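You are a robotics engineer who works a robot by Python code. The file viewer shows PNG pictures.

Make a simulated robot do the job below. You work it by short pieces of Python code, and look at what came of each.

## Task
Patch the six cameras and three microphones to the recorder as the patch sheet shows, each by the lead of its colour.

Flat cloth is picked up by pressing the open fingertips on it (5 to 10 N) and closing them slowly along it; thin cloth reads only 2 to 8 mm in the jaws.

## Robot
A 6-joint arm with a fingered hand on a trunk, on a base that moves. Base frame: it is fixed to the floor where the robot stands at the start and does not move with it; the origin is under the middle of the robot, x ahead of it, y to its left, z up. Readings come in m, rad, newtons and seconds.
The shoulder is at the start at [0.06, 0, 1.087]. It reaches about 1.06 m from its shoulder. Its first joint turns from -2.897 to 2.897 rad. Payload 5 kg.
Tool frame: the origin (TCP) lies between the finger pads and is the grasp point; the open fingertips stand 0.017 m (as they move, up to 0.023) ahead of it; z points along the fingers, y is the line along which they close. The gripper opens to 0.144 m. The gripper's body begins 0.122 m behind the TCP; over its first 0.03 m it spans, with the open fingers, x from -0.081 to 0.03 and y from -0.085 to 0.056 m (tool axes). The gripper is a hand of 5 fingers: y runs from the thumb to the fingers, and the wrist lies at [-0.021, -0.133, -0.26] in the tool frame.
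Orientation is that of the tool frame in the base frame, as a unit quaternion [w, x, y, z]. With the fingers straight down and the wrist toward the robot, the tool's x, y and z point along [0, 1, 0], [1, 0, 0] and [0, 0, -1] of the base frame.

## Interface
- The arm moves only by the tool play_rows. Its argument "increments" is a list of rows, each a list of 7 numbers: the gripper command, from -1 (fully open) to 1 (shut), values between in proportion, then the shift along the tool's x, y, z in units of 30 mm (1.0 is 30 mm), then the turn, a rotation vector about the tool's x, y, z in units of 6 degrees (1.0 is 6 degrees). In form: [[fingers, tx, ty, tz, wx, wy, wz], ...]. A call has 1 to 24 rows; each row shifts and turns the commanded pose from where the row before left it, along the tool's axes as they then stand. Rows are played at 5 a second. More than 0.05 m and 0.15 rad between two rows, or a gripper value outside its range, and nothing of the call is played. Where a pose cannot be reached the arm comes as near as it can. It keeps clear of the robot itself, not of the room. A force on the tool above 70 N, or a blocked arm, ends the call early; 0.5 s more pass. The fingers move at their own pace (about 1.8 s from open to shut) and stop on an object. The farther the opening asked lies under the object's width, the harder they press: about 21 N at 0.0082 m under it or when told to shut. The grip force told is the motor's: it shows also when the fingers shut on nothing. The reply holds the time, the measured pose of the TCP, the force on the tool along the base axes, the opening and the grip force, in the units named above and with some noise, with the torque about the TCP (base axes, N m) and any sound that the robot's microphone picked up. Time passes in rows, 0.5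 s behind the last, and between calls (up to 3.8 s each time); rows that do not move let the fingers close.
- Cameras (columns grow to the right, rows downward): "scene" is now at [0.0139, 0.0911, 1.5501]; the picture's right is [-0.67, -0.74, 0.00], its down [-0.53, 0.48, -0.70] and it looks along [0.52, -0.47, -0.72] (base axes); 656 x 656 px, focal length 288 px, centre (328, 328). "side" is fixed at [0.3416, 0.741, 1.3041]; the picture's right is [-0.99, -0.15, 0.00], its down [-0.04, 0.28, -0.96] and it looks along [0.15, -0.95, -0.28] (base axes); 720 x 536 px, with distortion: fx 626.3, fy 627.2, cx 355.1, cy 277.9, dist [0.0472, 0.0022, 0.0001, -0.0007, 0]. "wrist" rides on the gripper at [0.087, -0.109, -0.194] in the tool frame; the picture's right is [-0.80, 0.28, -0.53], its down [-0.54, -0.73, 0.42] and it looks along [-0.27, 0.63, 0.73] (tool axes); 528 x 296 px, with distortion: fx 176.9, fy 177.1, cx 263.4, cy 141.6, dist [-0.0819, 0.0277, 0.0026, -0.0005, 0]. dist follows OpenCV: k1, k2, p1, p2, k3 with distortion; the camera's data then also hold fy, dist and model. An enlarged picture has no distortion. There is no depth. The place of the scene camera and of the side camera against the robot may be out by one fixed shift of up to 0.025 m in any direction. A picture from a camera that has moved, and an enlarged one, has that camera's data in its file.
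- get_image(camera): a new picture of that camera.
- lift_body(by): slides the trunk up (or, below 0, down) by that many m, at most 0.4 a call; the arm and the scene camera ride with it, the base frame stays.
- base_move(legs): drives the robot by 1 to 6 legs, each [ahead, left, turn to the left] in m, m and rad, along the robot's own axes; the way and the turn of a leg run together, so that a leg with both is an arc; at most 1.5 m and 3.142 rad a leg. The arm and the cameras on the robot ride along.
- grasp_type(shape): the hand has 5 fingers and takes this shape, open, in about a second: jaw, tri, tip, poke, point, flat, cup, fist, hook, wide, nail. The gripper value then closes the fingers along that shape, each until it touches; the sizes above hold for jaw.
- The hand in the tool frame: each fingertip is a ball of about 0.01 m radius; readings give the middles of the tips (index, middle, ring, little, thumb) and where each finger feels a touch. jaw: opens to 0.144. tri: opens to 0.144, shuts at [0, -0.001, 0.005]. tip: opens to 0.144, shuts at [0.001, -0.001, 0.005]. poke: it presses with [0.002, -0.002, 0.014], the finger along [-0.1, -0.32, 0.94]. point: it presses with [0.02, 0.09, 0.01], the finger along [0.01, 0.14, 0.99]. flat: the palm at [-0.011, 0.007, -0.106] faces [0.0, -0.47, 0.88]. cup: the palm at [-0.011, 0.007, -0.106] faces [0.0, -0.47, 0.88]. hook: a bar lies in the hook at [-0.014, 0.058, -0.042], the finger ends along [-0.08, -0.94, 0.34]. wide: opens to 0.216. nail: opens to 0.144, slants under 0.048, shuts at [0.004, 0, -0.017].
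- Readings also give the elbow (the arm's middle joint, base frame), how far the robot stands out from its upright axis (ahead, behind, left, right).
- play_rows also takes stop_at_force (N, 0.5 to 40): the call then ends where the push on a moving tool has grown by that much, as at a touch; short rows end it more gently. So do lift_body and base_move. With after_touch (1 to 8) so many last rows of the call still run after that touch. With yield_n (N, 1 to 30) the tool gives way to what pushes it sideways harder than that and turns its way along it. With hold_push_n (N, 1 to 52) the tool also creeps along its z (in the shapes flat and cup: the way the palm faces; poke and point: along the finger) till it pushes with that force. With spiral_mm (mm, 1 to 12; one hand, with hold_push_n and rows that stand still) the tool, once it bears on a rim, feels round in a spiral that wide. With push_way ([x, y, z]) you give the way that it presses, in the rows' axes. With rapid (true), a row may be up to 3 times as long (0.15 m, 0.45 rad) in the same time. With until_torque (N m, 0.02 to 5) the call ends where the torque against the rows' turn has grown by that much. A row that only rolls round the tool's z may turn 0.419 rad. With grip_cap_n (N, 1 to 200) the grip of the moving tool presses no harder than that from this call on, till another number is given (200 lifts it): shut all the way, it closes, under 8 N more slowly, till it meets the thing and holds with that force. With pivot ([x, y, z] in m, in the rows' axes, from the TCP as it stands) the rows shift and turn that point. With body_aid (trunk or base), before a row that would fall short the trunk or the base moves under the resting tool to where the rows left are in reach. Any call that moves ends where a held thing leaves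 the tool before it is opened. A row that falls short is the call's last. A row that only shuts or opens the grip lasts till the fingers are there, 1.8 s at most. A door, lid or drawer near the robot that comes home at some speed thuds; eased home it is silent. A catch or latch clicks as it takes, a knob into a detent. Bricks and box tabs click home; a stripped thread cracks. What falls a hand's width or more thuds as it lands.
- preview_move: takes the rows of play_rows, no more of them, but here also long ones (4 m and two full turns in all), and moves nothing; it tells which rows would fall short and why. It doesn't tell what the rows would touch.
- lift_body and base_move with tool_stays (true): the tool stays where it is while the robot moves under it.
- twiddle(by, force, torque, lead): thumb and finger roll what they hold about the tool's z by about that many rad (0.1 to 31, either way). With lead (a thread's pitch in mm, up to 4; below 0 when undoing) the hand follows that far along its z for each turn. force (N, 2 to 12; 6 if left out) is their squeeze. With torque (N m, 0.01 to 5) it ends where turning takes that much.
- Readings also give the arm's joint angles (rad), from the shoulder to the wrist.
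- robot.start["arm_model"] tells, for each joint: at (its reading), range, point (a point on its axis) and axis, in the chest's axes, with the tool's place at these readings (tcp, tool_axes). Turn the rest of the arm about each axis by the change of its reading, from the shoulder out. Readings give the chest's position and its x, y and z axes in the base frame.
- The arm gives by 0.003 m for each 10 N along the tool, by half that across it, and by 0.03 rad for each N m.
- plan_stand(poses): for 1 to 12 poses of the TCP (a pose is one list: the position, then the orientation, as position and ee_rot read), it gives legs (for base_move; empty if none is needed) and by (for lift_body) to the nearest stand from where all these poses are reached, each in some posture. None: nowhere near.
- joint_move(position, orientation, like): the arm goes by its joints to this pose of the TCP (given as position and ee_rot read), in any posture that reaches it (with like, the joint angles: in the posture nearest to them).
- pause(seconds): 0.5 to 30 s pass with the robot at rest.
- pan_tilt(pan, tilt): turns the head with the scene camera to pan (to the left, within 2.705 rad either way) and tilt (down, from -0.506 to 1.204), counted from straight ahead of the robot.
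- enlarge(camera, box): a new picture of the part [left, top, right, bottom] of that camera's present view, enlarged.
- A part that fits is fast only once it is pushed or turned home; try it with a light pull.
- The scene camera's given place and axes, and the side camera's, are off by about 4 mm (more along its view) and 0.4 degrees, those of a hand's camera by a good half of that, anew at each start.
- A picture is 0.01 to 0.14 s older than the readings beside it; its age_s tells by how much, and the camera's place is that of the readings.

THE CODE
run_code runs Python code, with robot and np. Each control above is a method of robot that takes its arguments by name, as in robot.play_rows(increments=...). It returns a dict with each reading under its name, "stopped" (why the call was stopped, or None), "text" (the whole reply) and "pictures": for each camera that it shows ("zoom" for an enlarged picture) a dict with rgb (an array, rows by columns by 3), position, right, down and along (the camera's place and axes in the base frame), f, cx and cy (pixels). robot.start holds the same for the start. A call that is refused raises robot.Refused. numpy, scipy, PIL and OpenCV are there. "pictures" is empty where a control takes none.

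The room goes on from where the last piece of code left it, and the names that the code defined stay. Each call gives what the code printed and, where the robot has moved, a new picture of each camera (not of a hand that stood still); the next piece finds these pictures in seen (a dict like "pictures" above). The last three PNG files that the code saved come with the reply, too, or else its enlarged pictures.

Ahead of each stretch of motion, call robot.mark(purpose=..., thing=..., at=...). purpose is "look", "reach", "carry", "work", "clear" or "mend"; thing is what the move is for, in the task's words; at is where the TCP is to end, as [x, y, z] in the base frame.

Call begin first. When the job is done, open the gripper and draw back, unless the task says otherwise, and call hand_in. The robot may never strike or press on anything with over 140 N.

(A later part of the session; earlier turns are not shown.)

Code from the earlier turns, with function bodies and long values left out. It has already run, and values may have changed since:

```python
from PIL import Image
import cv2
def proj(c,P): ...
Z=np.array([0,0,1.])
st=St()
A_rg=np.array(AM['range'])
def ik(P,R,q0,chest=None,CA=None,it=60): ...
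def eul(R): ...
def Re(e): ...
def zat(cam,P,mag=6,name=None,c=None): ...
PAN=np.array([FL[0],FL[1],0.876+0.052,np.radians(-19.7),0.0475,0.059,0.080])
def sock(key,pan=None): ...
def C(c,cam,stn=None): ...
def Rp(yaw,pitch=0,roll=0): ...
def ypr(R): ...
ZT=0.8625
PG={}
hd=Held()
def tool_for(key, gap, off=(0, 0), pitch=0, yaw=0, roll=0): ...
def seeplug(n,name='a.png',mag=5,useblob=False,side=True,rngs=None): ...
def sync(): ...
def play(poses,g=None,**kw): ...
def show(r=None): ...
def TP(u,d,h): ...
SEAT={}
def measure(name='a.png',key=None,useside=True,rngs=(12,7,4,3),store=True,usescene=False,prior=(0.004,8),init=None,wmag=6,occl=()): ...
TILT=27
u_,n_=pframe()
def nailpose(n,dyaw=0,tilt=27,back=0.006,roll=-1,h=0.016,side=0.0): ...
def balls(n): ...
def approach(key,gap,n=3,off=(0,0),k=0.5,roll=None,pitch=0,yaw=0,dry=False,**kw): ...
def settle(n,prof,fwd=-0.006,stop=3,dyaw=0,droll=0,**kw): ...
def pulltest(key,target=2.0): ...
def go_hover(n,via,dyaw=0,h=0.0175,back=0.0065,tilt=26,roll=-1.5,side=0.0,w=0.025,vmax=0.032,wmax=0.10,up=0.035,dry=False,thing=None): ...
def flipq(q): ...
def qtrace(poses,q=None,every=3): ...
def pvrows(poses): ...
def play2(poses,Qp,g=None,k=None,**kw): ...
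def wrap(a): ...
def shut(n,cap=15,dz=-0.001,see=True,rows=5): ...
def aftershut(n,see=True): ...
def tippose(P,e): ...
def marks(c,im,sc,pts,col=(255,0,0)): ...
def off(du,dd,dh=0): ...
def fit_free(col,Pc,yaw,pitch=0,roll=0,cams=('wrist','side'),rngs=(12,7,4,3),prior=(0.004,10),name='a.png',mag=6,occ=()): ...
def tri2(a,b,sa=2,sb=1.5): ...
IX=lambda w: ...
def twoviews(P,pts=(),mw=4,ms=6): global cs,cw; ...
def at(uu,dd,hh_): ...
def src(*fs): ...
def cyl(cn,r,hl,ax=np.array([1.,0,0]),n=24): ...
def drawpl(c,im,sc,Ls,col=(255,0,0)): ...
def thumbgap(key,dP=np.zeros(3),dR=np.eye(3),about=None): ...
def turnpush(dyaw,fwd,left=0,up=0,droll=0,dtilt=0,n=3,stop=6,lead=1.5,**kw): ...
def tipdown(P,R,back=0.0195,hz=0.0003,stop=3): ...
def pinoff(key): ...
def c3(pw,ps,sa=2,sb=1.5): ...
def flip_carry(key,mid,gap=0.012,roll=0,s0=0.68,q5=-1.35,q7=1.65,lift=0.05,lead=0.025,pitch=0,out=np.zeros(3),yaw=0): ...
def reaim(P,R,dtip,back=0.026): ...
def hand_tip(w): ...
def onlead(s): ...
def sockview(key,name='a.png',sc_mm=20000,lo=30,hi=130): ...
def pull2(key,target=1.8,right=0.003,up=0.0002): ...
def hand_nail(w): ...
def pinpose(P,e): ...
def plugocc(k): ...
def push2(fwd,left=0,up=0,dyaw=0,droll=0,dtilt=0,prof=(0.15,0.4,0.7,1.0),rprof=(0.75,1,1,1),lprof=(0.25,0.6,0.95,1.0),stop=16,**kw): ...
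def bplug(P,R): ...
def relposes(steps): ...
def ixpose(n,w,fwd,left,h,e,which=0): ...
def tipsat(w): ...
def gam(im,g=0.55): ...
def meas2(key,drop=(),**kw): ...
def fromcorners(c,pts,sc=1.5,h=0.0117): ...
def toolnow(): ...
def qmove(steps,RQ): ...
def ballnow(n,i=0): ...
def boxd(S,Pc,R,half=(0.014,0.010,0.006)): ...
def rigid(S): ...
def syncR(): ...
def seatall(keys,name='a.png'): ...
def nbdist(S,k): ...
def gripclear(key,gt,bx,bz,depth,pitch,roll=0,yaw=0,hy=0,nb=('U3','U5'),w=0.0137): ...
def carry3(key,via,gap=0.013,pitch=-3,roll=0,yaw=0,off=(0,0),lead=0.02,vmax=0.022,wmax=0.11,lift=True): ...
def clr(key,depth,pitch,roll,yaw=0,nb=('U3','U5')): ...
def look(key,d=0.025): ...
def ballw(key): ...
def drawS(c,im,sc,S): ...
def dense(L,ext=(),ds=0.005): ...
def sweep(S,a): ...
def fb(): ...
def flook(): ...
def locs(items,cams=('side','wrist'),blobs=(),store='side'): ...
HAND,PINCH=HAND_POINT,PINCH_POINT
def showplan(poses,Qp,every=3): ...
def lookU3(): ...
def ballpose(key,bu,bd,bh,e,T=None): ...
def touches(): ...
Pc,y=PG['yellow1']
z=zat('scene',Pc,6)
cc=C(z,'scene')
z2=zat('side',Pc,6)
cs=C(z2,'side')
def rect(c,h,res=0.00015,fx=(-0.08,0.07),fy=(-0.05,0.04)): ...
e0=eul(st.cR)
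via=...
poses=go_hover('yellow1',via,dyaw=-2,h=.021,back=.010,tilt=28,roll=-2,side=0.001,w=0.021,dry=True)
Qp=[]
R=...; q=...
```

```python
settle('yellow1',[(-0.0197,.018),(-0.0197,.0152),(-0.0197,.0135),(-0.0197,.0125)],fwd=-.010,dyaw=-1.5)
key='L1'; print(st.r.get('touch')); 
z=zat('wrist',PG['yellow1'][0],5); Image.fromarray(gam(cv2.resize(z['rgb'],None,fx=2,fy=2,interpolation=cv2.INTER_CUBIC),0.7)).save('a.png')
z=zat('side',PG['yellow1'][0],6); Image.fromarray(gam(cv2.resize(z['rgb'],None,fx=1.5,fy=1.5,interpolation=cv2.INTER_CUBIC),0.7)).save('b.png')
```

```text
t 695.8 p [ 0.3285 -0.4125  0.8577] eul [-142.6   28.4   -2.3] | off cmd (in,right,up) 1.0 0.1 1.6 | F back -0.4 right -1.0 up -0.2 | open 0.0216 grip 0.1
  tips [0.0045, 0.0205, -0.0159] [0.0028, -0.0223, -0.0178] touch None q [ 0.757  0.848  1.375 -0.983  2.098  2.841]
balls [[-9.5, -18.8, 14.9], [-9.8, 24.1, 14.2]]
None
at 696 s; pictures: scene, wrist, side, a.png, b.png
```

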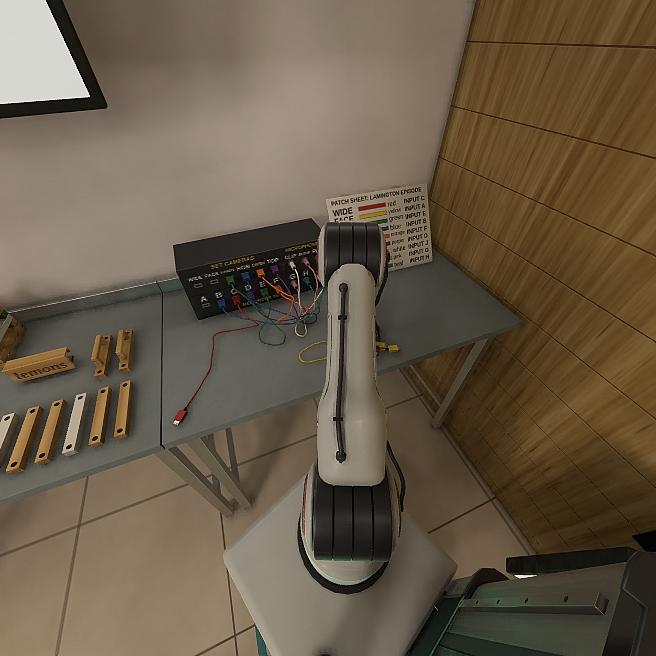

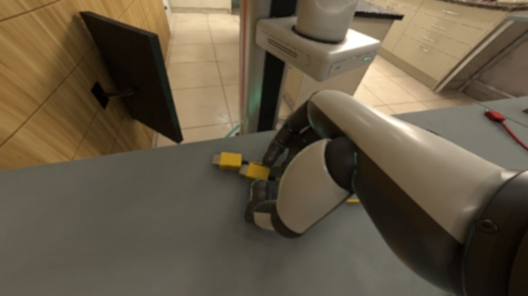

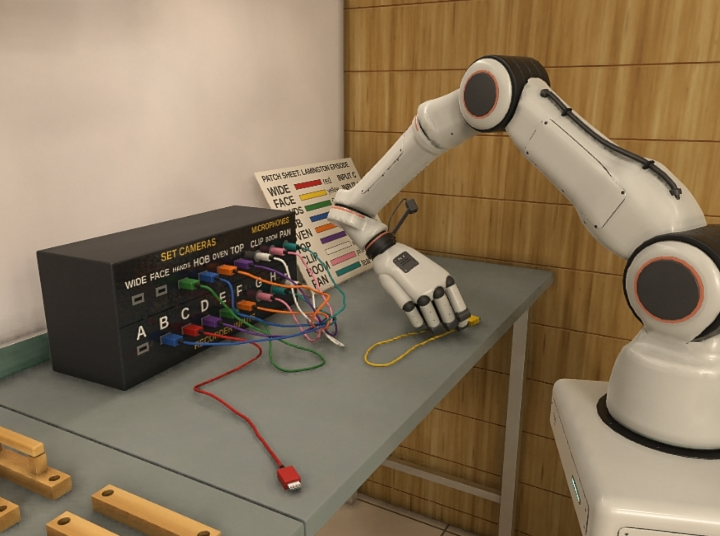

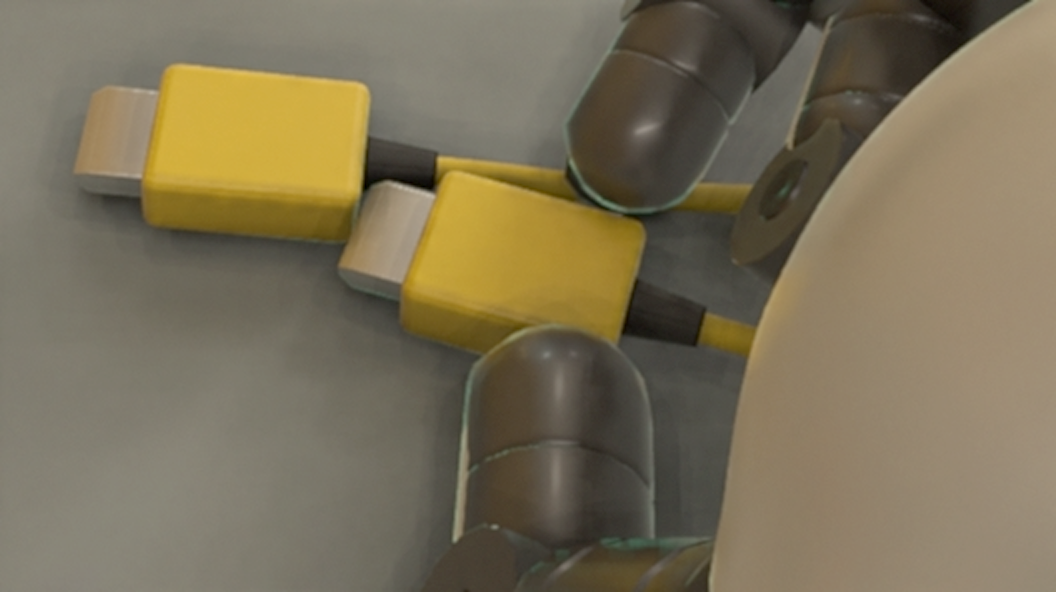

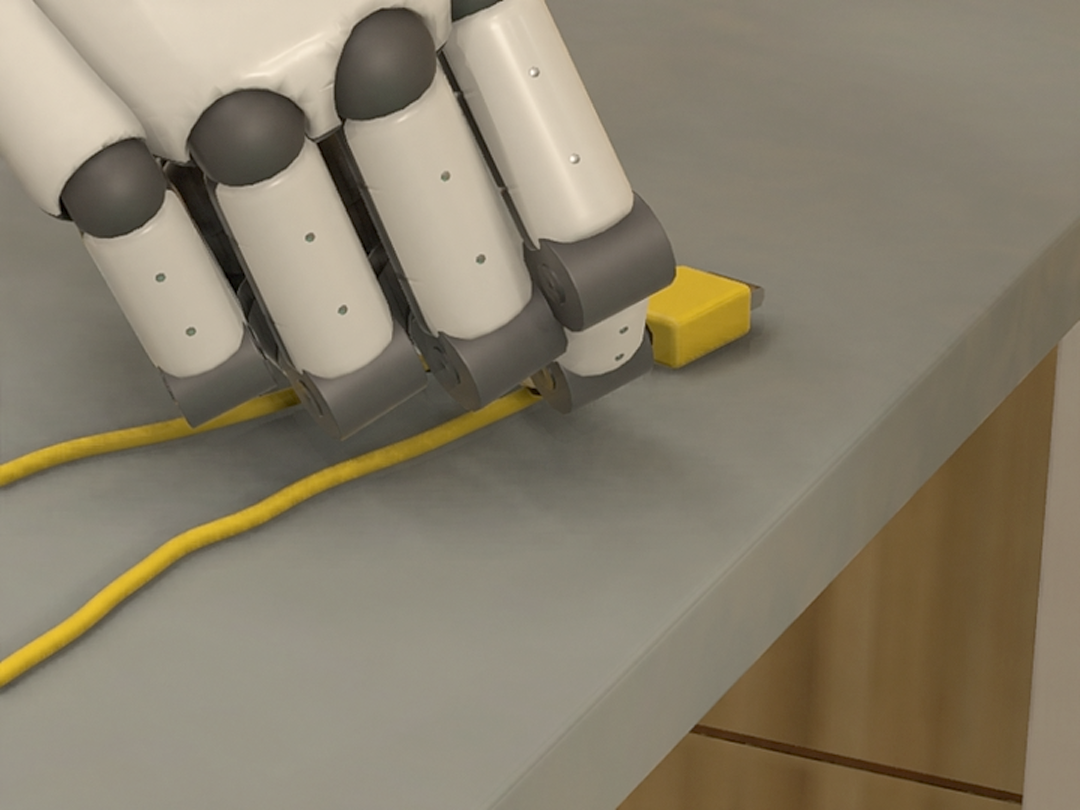

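```python
shut('yellow1',cap=15,dz=-0.0016,rows=6); print(np.round(np.array(balls('yellow1'))*1000,1))
z=zat('wrist',PG['yellow1'][0],5); Image.fromarray(gam(cv2.resize(z['rgb'],None,fx=2,fy=2,interpolation=cv2.INTER_CUBIC),0.7)).save('b.png')
```

```text
t 697.4 p [ 0.327  -0.4121  0.857 ] eul [-142.6   28.4   -2.3] | off cmd (in,right,up) -0.5 0.2 2.5 | F back 0.7 right -0.7 up 2.5 | open 0.0147 grip 15.3
  tips [0.0039, 0.0172, -0.0161] [0.0031, -0.019, -0.0185] touch [[0.0017, 0.0091, -0.0136], None, None, None, [0.0009, -0.0109, -0.0138]] q [ 0.757  0.848  1.381 -0.979  2.091  2.845]
yellow1 moved [-0.3 -0.6  0. ] yaw -140.5 pts 62 err 0.35
   index ball from plug middle (fwd,left,over table) [ -9.8 -16.3  13.9]
   thumb ball from plug middle (fwd,left,over table) [-9.6 19.9 14.4]
touch 0 [445.2 345.  -44.6]
touch 4 [455.9 328.1 -45.6]
plug in tool [20.5 -0.7  1.2]
[[ -9.8 -16.3  13.9]
 [ -9.6  19.9  14.4]]
at 697 s; pictures: scene, wrist, side, a.png, b.png
```

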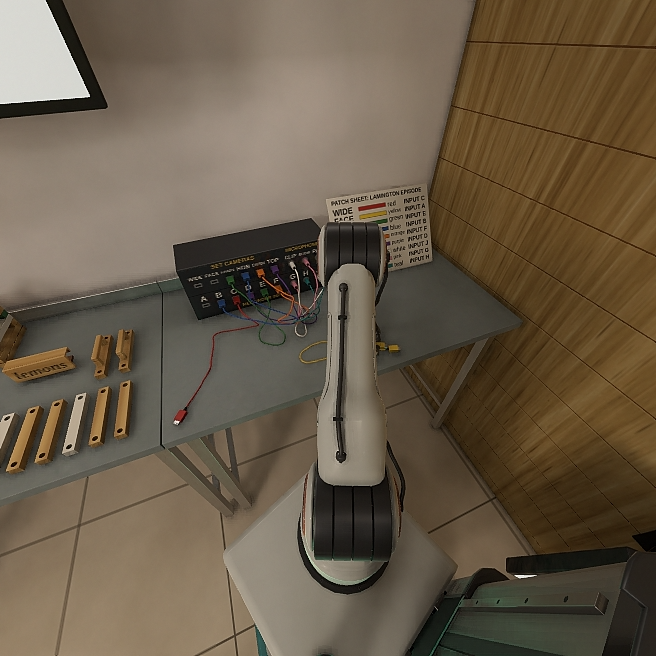

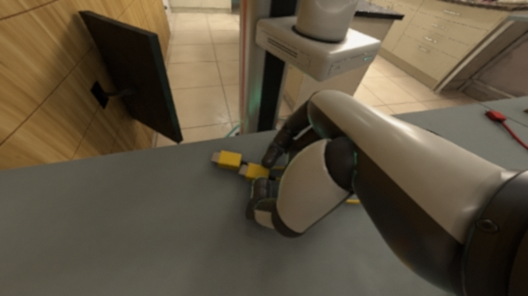

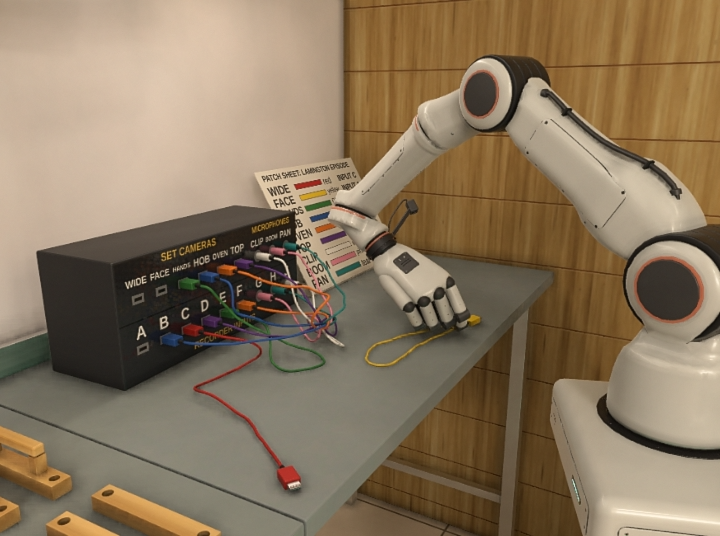

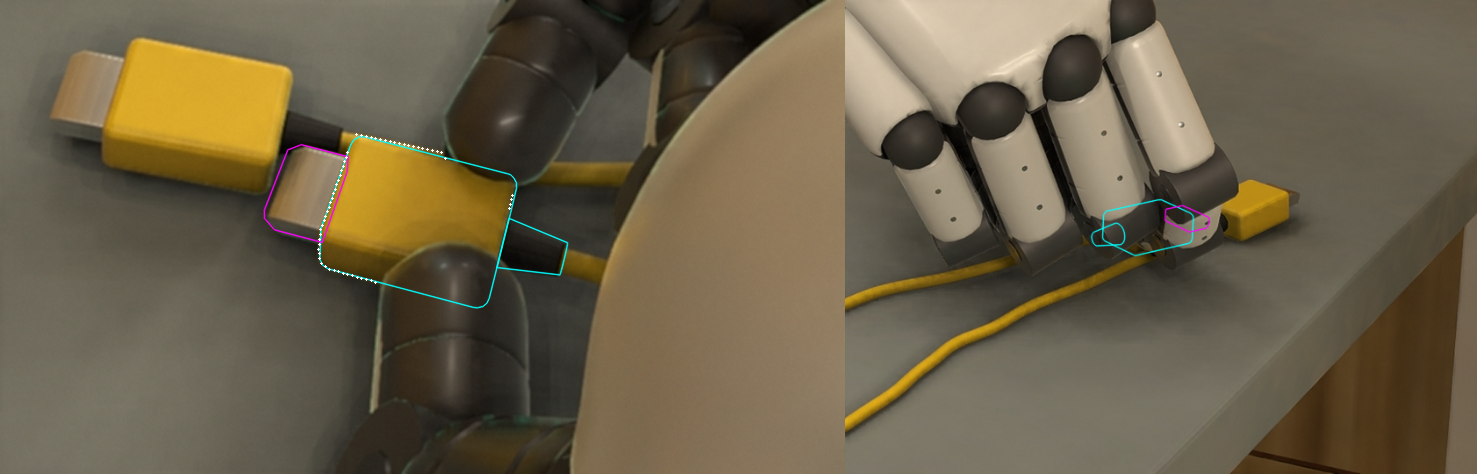

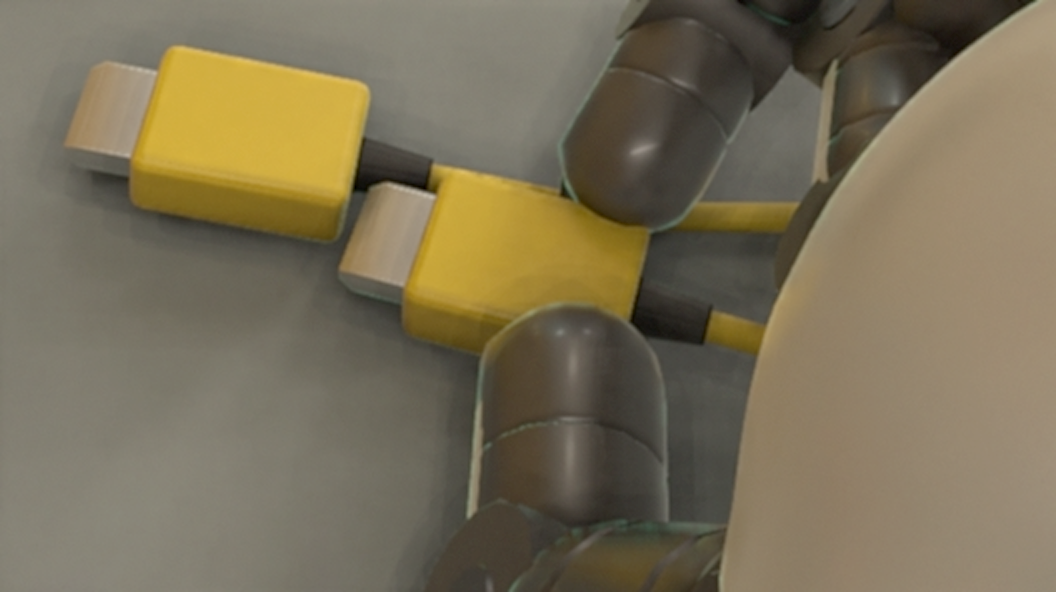

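```python
key='L1'; print(hd.col,hd.p,ypr(Re([0,TILT,0])@hd.R))
robot.mark(purpose='carry',thing='yellow lead, first plug to input A',at=list(tool_for(key,0.013,pitch=-2)[0]))
Pc,y=PG['yellow1']; b=-Rp(y)[:,0]; l=Rp(y)[:,1]; p0=st.cp.copy()
poses=[(p0+Z*0.004,st.cR),(p0+Z*0.010+l*0.0005,st.cR),(p0+Z*0.019+b*0.002+l*0.001,st.cR),(p0+Z*0.029+b*0.006+l*0.002,st.cR)]
r=play(poses,1); show()
P,R=measure(); 
z=zat('wrist',Pc+Z*0.01,3); Image.fromarray(gam(cv2.resize(z['rgb'],None,fx=2,fy=2,interpolation=cv2.INTER_CUBIC),0.7)).save('b.png')
```

```text
yellow [ 0.0205 -0.0007  0.0012] [ 3.2155 -1.3347  2.1322]
t 698.7 p [ 0.3334 -0.4114  0.8833] eul [-142.7   28.1   -2.2] | off cmd (in,right,up) 0.5 1.6 -0.2 | F back -0.2 right -0.3 up -1.1 | open 0.0146 grip 15.3
  tips [0.0039, 0.0172, -0.0161] [0.0031, -0.019, -0.0185] touch [[0.0018, 0.0092, -0.0121], None, None, None, [0.0012, -0.0113, -0.0126]] q [ 0.75   0.813  1.367 -1.018  2.164  2.796]
plug in tool [21.6 -1.2  0.6] ypr in grip [ 3.4 -0.4  1.3] pts [79, 2] err mm 0.02 wrist shift [ 0.2 -0.1  0.3]
at 699 s; pictures: scene, wrist, side, a.png, b.png
```

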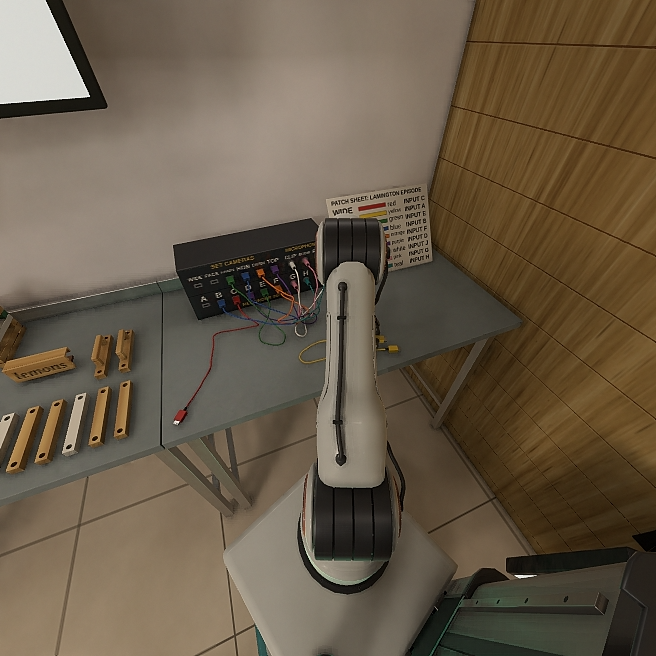

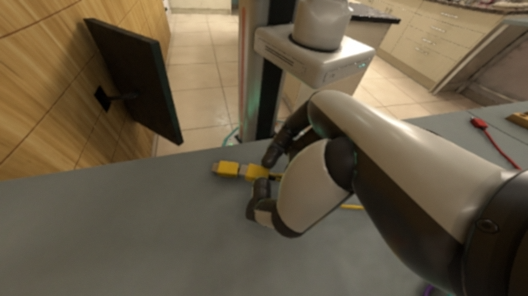

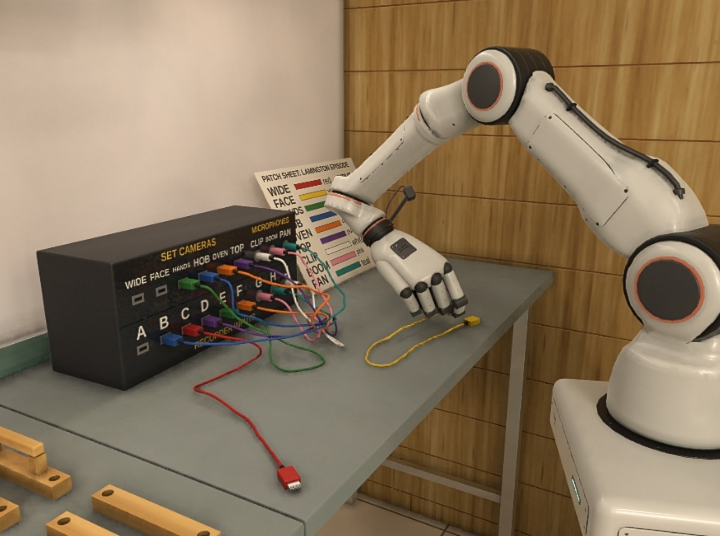

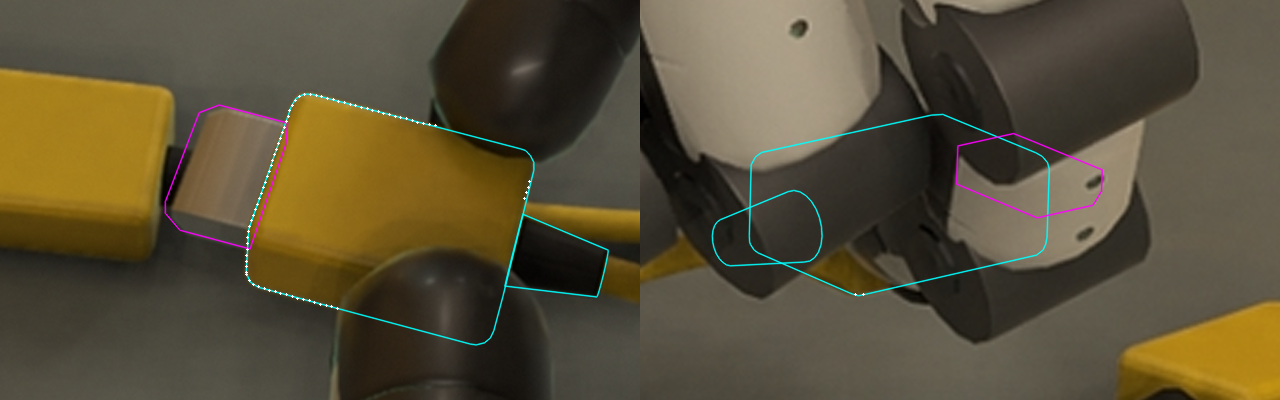

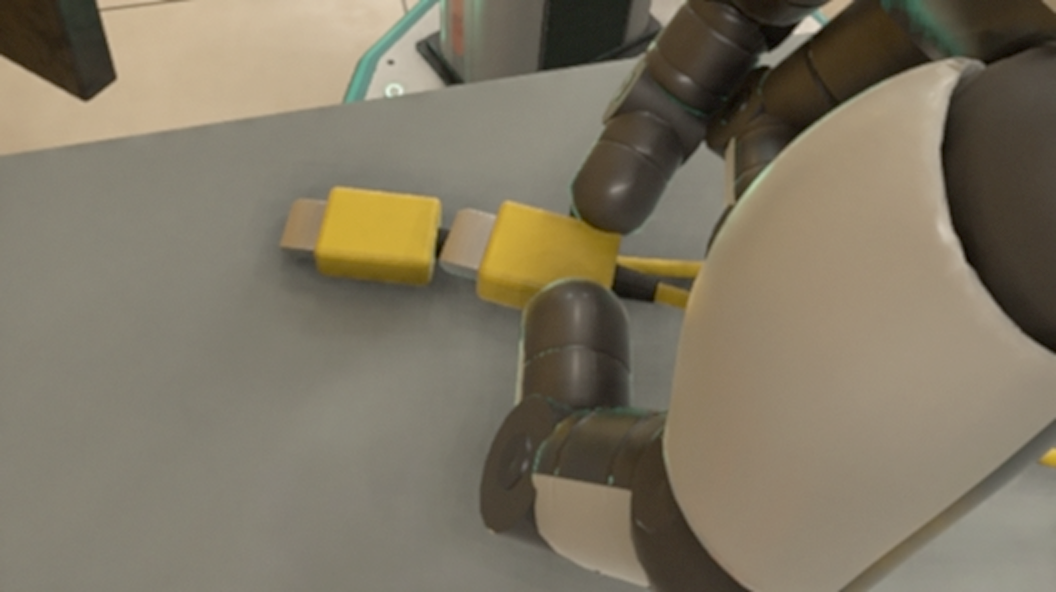

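```python
for pitch,roll in ((0,0),(-2,-1.5),(-1,-3),(0,-2)):
    print(pitch,roll,[clr('L1',dp,pitch,roll,nb=('L2','U3')) for dp in (5,)] if False else [clr('L1',dp,pitch,roll,nb=('L2','U3')) for dp in (0.005,0.010)])
def viap(u,d,h,e): return (TP(u,d,h)-Re(e)@PINCH,e)
via=[viap(0.43,0.315,0.095,[-130,28,-2]),viap(0.29,0.29,0.145,[-92,27,-2]),viap(0.135,0.215,0.15,[-50,27,-2]),viap(0.035,0.115,0.115,[-25,28,-2])]
poses,m=carry3(key,via,gap=0.013,pitch=-1,roll=-1,lift=False,lead=0.018,vmax=0.025)
q=st.q.copy(); Qp=[]
for P,R in poses: q,_=ik(P,R,q); Qp.append(q)
showplan(poses,np.array(Qp),3); print(pvrows(poses[:24]))
```

```text
0 0 [([2.6, 33.5], [-21.7, 27.5, -1.4]), ([-0.1, 30.7], [-21.7, 27.5, -1.4])]
-2 -1.5 [([4.2, 32.0], [-20.9, 25.5, -3.2]), ([2.0, 29.6], [-20.9, 25.5, -3.2])]
-1 -3 [([4.6, 32.8], [-20.2, 26.6, -4.8]), ([2.4, 30.7], [-20.2, 26.6, -4.8])]
0 -2 [([3.7, 33.9], [-20.7, 27.6, -3.7]), ([1.2, 31.6], [-20.7, 27.6, -3.7])]
rows 29, box 37 mm (row 28, ball 0), plugs 12 mm (row 28, ball 12), table 38, joint step 0.06, ik err 0.0001, q [-0.17  0.75  0.    1.4  -1.3   1.43  2.3 ]
end [0.04  0.043 0.046] [-21.2  26.5  -2.6]
0 [0.48  0.33  0.048] [-142.   28.   -2.] [ 0.73  0.79  1.39 -1.02  2.16  2.79] box 94 plugs 103 table 38 sheet 170
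3 [0.433 0.316 0.093] [-131.   28.   -2.] [ 0.61  0.66  1.48 -1.08  2.19  2.72] box 114 plugs 138 table 83 sheet 999
6 [0.368 0.305 0.125] [-114.   28.   -2.] [ 0.43  0.52  1.62 -1.12  2.14  2.65] box 147 plugs 174 table 115 sheet 999
9 [0.303 0.294 0.144] [-96.  27.  -2.] [ 0.24  0.41  1.74 -1.15  2.06  2.59] box 185 plugs 192 table 134 sheet 999
12 [0.236 0.271 0.148] [-77.  27.  -2.] [ 0.06  0.37  1.79 -1.18  1.97  2.55] box 206 plugs 178 table 137 sheet 999
15 [0.173 0.24  0.15 ] [-60.  27.  -2.] [-0.09  0.36  1.79 -1.22  1.87  2.48] box 197 plugs 157 table 139 sheet 999
18 [0.114 0.199 0.149] [-45.  27.  -2.] [-0.18  0.4   1.75 -1.26  1.76  2.41] box 169 plugs 144 table 138 sheet 999
21 [0.062 0.154 0.134] [-32.  28.  -2.] [-0.23  0.47  1.67 -1.28  1.62  2.38] box 135 plugs 120 table 124 sheet 999
24 [0.033 0.101 0.101] [-23.  28.  -2.] [-0.22  0.6   1.57 -1.3   1.48  2.36] box 89 plugs 74 table 91 sheet 999
27 [0.039 0.054 0.063] [-21.  27.  -3.] [-0.17  0.74  1.43 -1.3   1.42  2.31] box 43 plugs 16 table 53 sheet 999
28 [0.039 0.047 0.063] [-21.  27.  -3.] [-0.17  0.75  1.4  -1.3   1.43  2.3 ] box 37 plugs 12 table 52 sheet 999
every row is in reach
at 699 s; pictures: scene, wrist, side
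```

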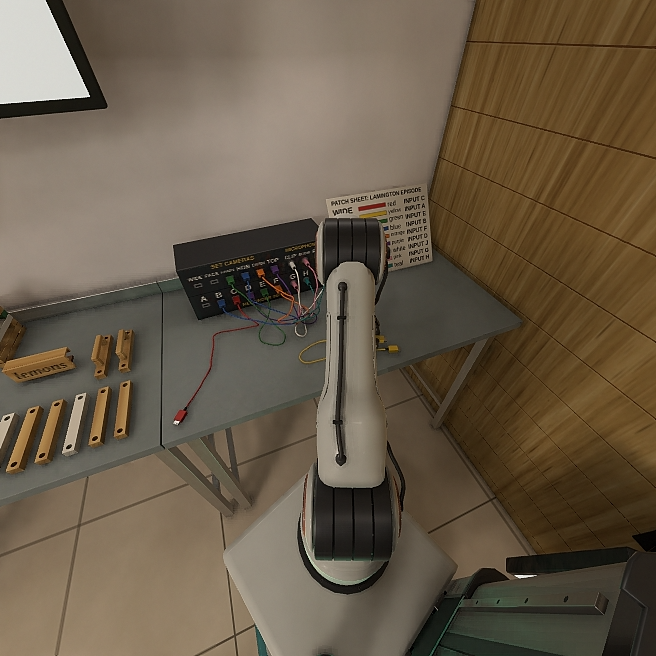

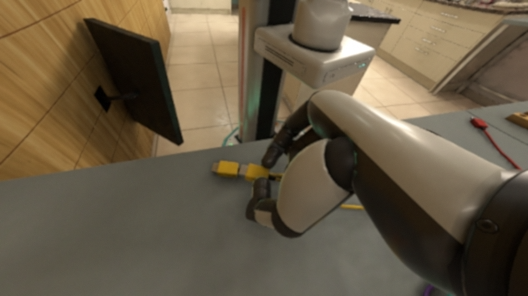

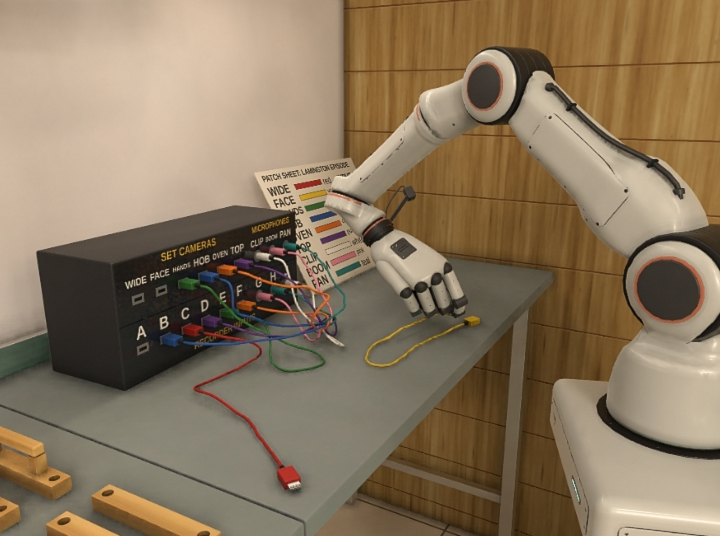

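```python
poses,m=carry3(key,via,gap=0.012,pitch=-1.5,roll=-1.5,lift=False,lead=0.018,vmax=0.025)
robot.mark(purpose='carry',thing='yellow lead, first plug to input A',at=list(poses[-1][0]))
r=play(poses,1); show()
P,R=meas2(key,['L5']); bplug(P,R); look(key,0.04)
```

```text
rows 29, box 35 mm (row 28, ball 0), plugs 11 mm (row 28, ball 12), table 38, joint step 0.06, ik err 0.0001, q [-0.17  0.76  0.    1.39 -1.3   1.44  2.28]
end [0.04  0.042 0.046] [-20.9  26.   -3.1]
t 706.3 p [ 0.756  -0.0794  0.9056] eul [-20.9  26.   -3.4] | off cmd (in,right,up) -1.7 -0.5 -0.5 | F back 0.3 right 0.2 up -0.5 | open 0.0142 grip 15.2
  tips [0.0039, 0.0172, -0.0161] [0.0031, -0.019, -0.0185] touch [[0.0019, 0.0088, -0.0132], None, None, None, [0.0012, -0.0116, -0.0126]] q [-0.164  0.754  1.398 -1.299  1.443  2.279]
station fix [-1.6  2.4  0.4 -0.   1.1 -0.6] [] [('L2', 66), ('L3', 54)]
plug in tool [21.  -2.4 -0.8] ypr in grip [4.  0.3 2.5] pts [75, 46] err mm 0.04 wrist shift [0.4 0.2 0. ]
tip vs L1: right -1.9 up 0.5 gap 14.7 mm | yaw 0.6 pitch -0.9 roll -0.4
  ball 0 [-23.5 -17.7   6.8] world [16.1 48.   7.9]
  ball 4 [-22.8  18.6   6.9] world [-20.2  47.6   7.8]
at 706 s; pictures: scene, wrist, side, a.png, b.png, c.png
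```

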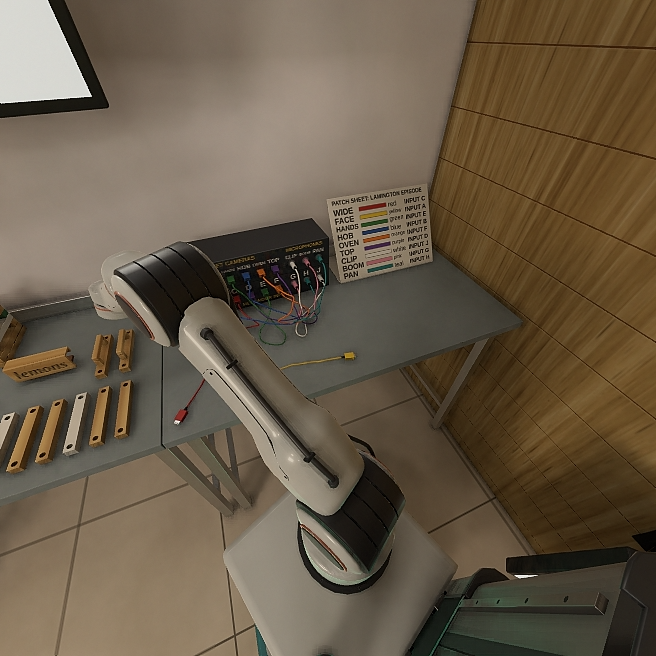

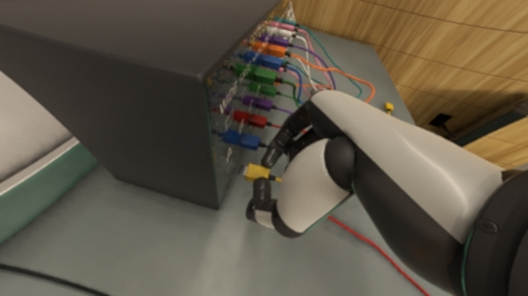

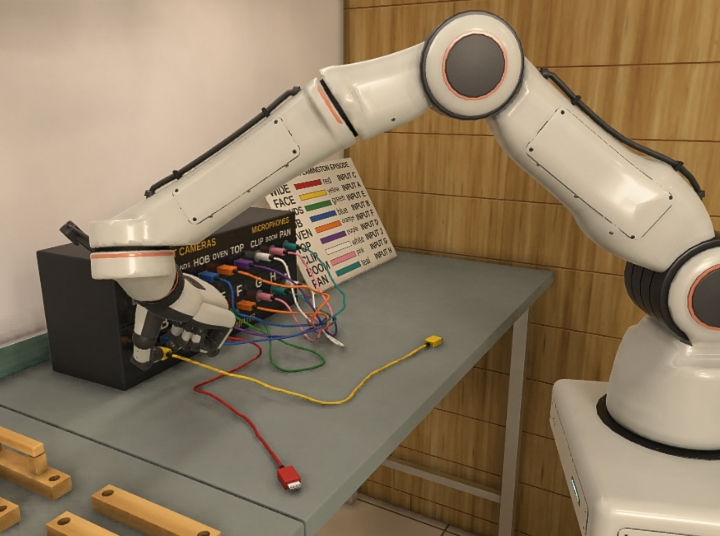

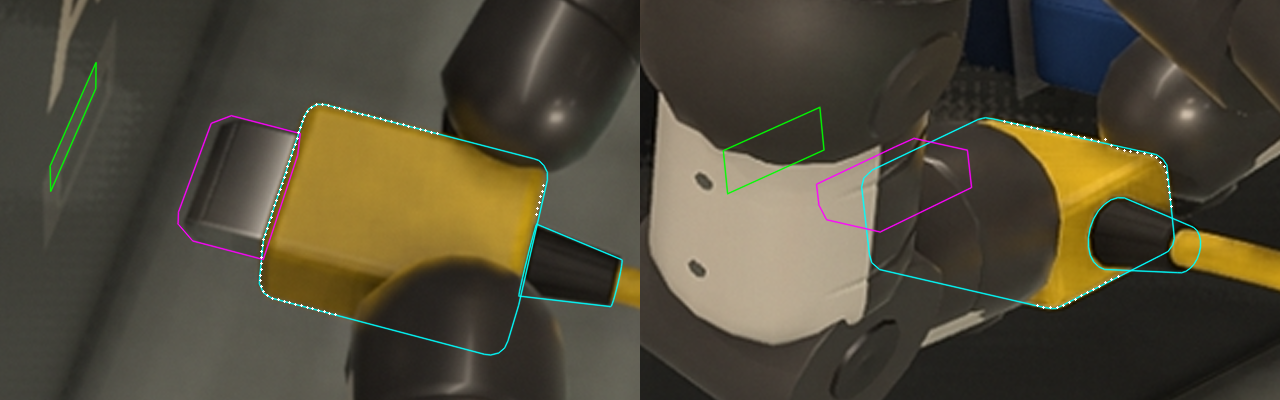

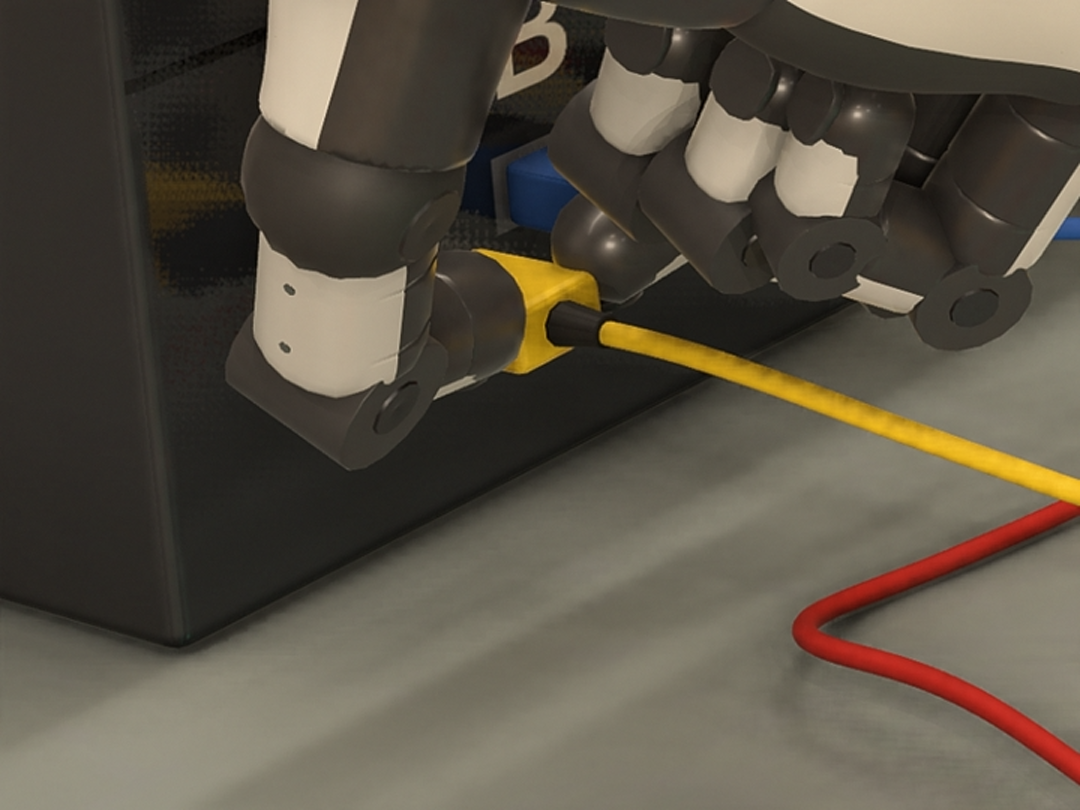

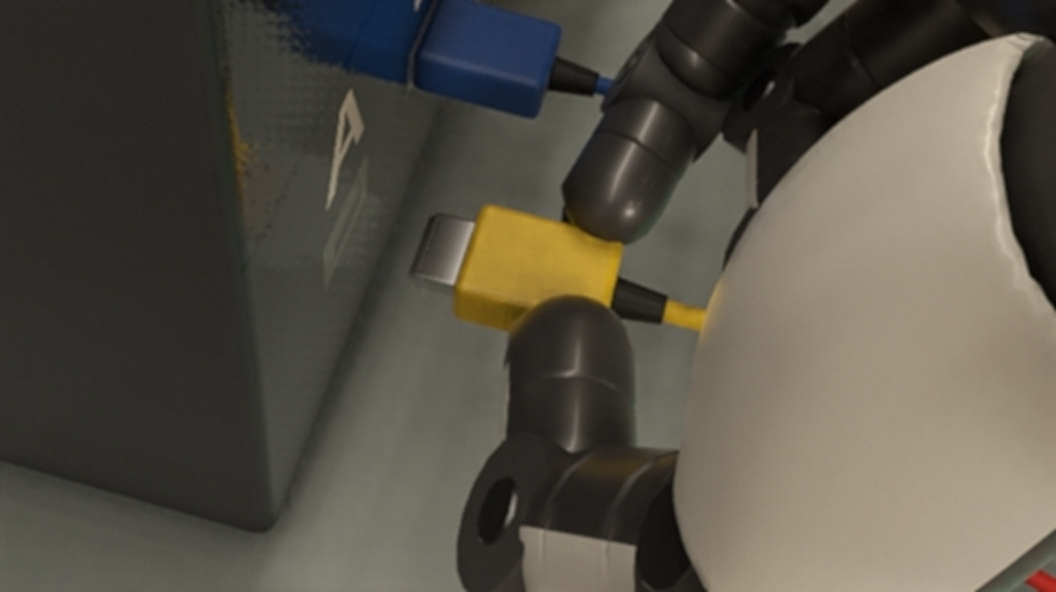

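```python
print([clr('L1',dp,-1,-1.5,nb=('L2','U3')) for dp in (0.005,0.010)])
robot.mark(purpose='work',thing='yellow lead, plug into input A',at=list(tool_for(key,-0.010,pitch=-1,roll=-1.5)[0]))
approach(key,.0035,n=4,k=.8,roll=-1.5,pitch=-1,grip_cap_n=200)
P,R=meas2(key,['L5']); bplug(P,R); look(key,0.02)
```

```text
[([3.4, 32.1], [-20.9, 25.9, -4.6]), ([1.3, 30.1], [-20.9, 25.9, -4.6])]
seated: [-20.9  25.9  -4.6] rows 1, box 9 mm (row 0, ball 0), plugs 1 mm (row 0, ball 11), table 51, joint step 0.13, ik err 0.0000, q [-0.15  0.84  0.    1.26 -1.32  1.5   2.21]
t 707.4 p [ 0.767  -0.0843  0.9055] eul [-21.   25.9  -4.6] | off cmd (in,right,up) -0.6 -1.1 -0.0 | F back 0.9 right 0.1 up 0.0 | open 0.0131 grip 20.8
  tips [0.0038, 0.0164, -0.0163] [0.0031, -0.019, -0.0185] touch [[0.0014, 0.0088, -0.0115], None, None, None, [0.0006, -0.0113, -0.0122]] q [-0.161  0.796  1.335 -1.319  1.482  2.25 ]
station fix [-0.3  1.4  0.4 -0.2  0.5 -0.2] [] [('L2', 58), ('L3', 56)]
plug in tool [20.1 -2.3  0.4] ypr in grip [ 3.9 -0.1  1.7] pts [78, 46] err mm 0.03 wrist shift [0.3 0.1 0.1]
tip vs L1: right -0.6 up -1.2 gap 3.0 mm | yaw -0.1 pitch -1.4 roll -2.3
  ball 0 [-23.3 -17.    7.9] world [15.9 36.2  8.2]
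  ball 4 [-22.5  18.5   8.5] world [-19.5  35.3   7.4]
at 707 s; pictures: scene, wrist, side, a.png, b.png, c.png
```

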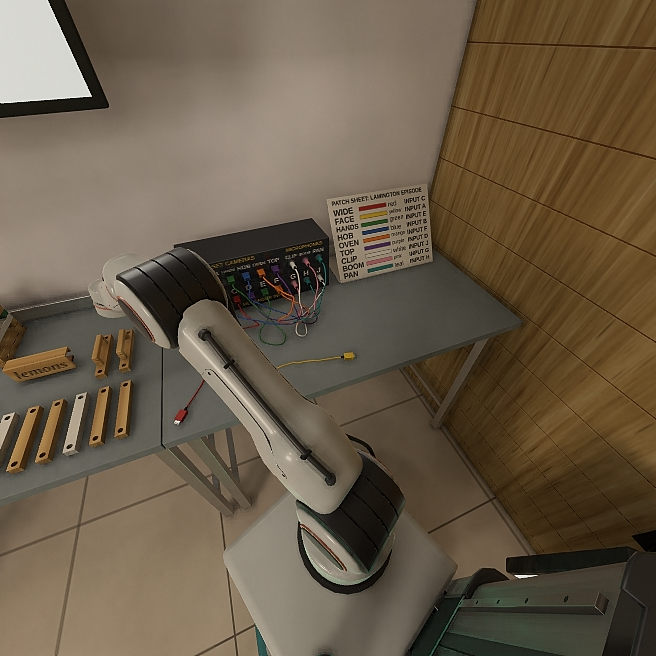

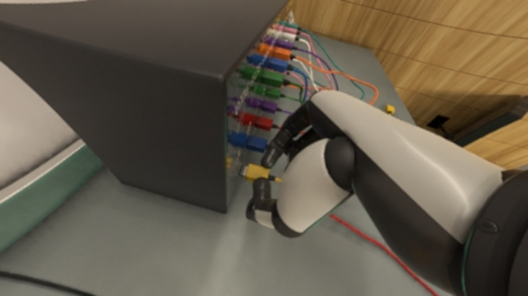

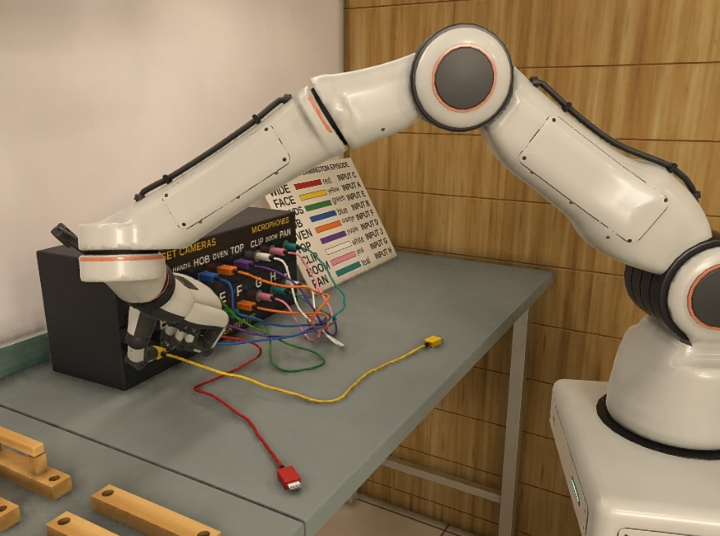

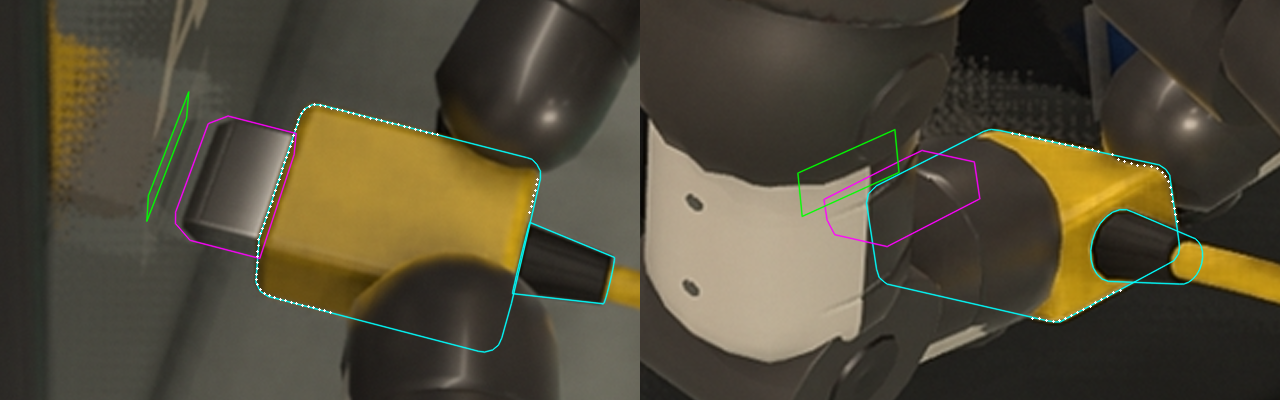

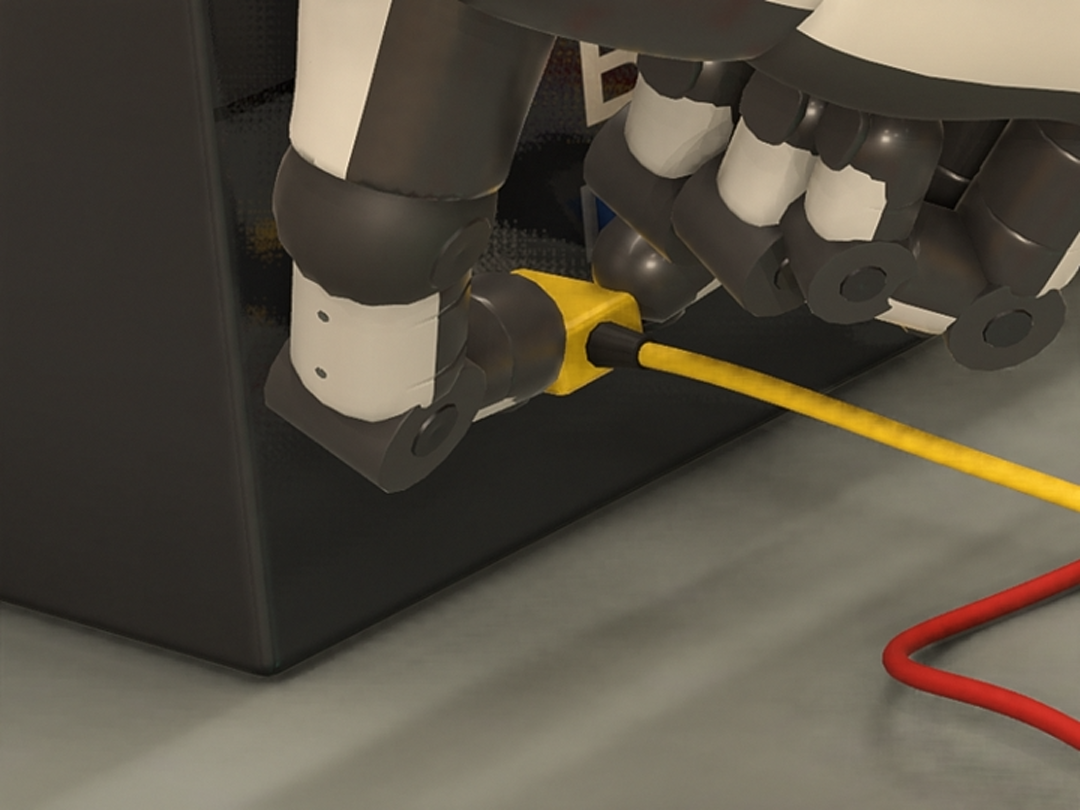

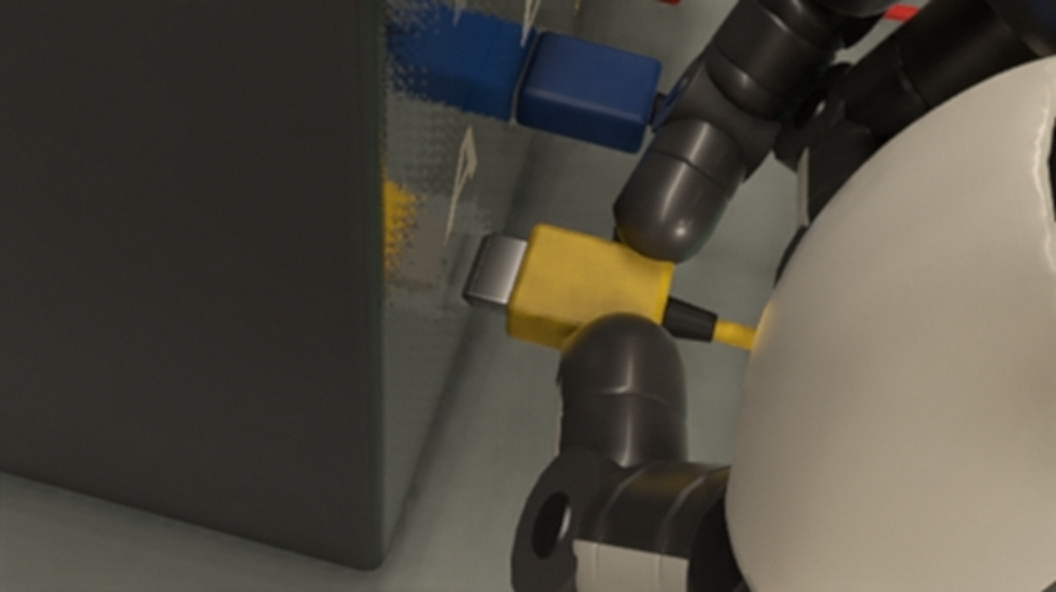

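```python
poses=relposes([(0.6,0.5,0.9,0,0.2,0.4),(1.6,0.6,1.3,0,0.4,0.6),(3,0.6,1.3,0,0.4,0.6),(4.5,0.6,1.3,0,0.4,0.6),(6,0.6,1.3,0,0.4,0.6),(7.5,0.6,1.3,0,0.4,0.6)])
r=play(poses,1,stop_at_force=7); show()
P,R=meas2(key,['L5']); bplug(P,R)
```

```text
t 709.1 p [ 0.7721 -0.0869  0.9081] eul [-21.2  26.3  -4. ] | off cmd (in,right,up) -2.5 -0.8 1.2 | F back 5.9 right -1.1 up 0.7 | open 0.0132 grip 21.1
  tips [0.0038, 0.0164, -0.0163] [0.0026, -0.0196, -0.0175] touch [[0.0006, 0.0086, -0.0106], None, None, None, [-0.0003, -0.0116, -0.0125]] q [-0.152  0.805  1.314 -1.312  1.477  2.241]
station fix [-0.1  1.3 -0.1  0.9  0.1 -0.6] [] [('L2', 42), ('L3', 57)]
plug in tool [19.7 -2.9  0.8] ypr in grip [6.6 1.4 2.3] pts [78, 48] err mm 0.04 wrist shift [0.2 0.1 0.1]
tip vs L1: right -0.7 up 1.2 gap -2.4 mm | yaw 2.6 pitch 0.3 roll -1.2
  ball 0 [-23.8 -16.3   9.3] world [16.9 30.7 10.7]
  ball 4 [-21.2  19.7   8.3] world [-19.1  29.8   9. ]
at 709 s; pictures: scene, wrist, side, a.png
```

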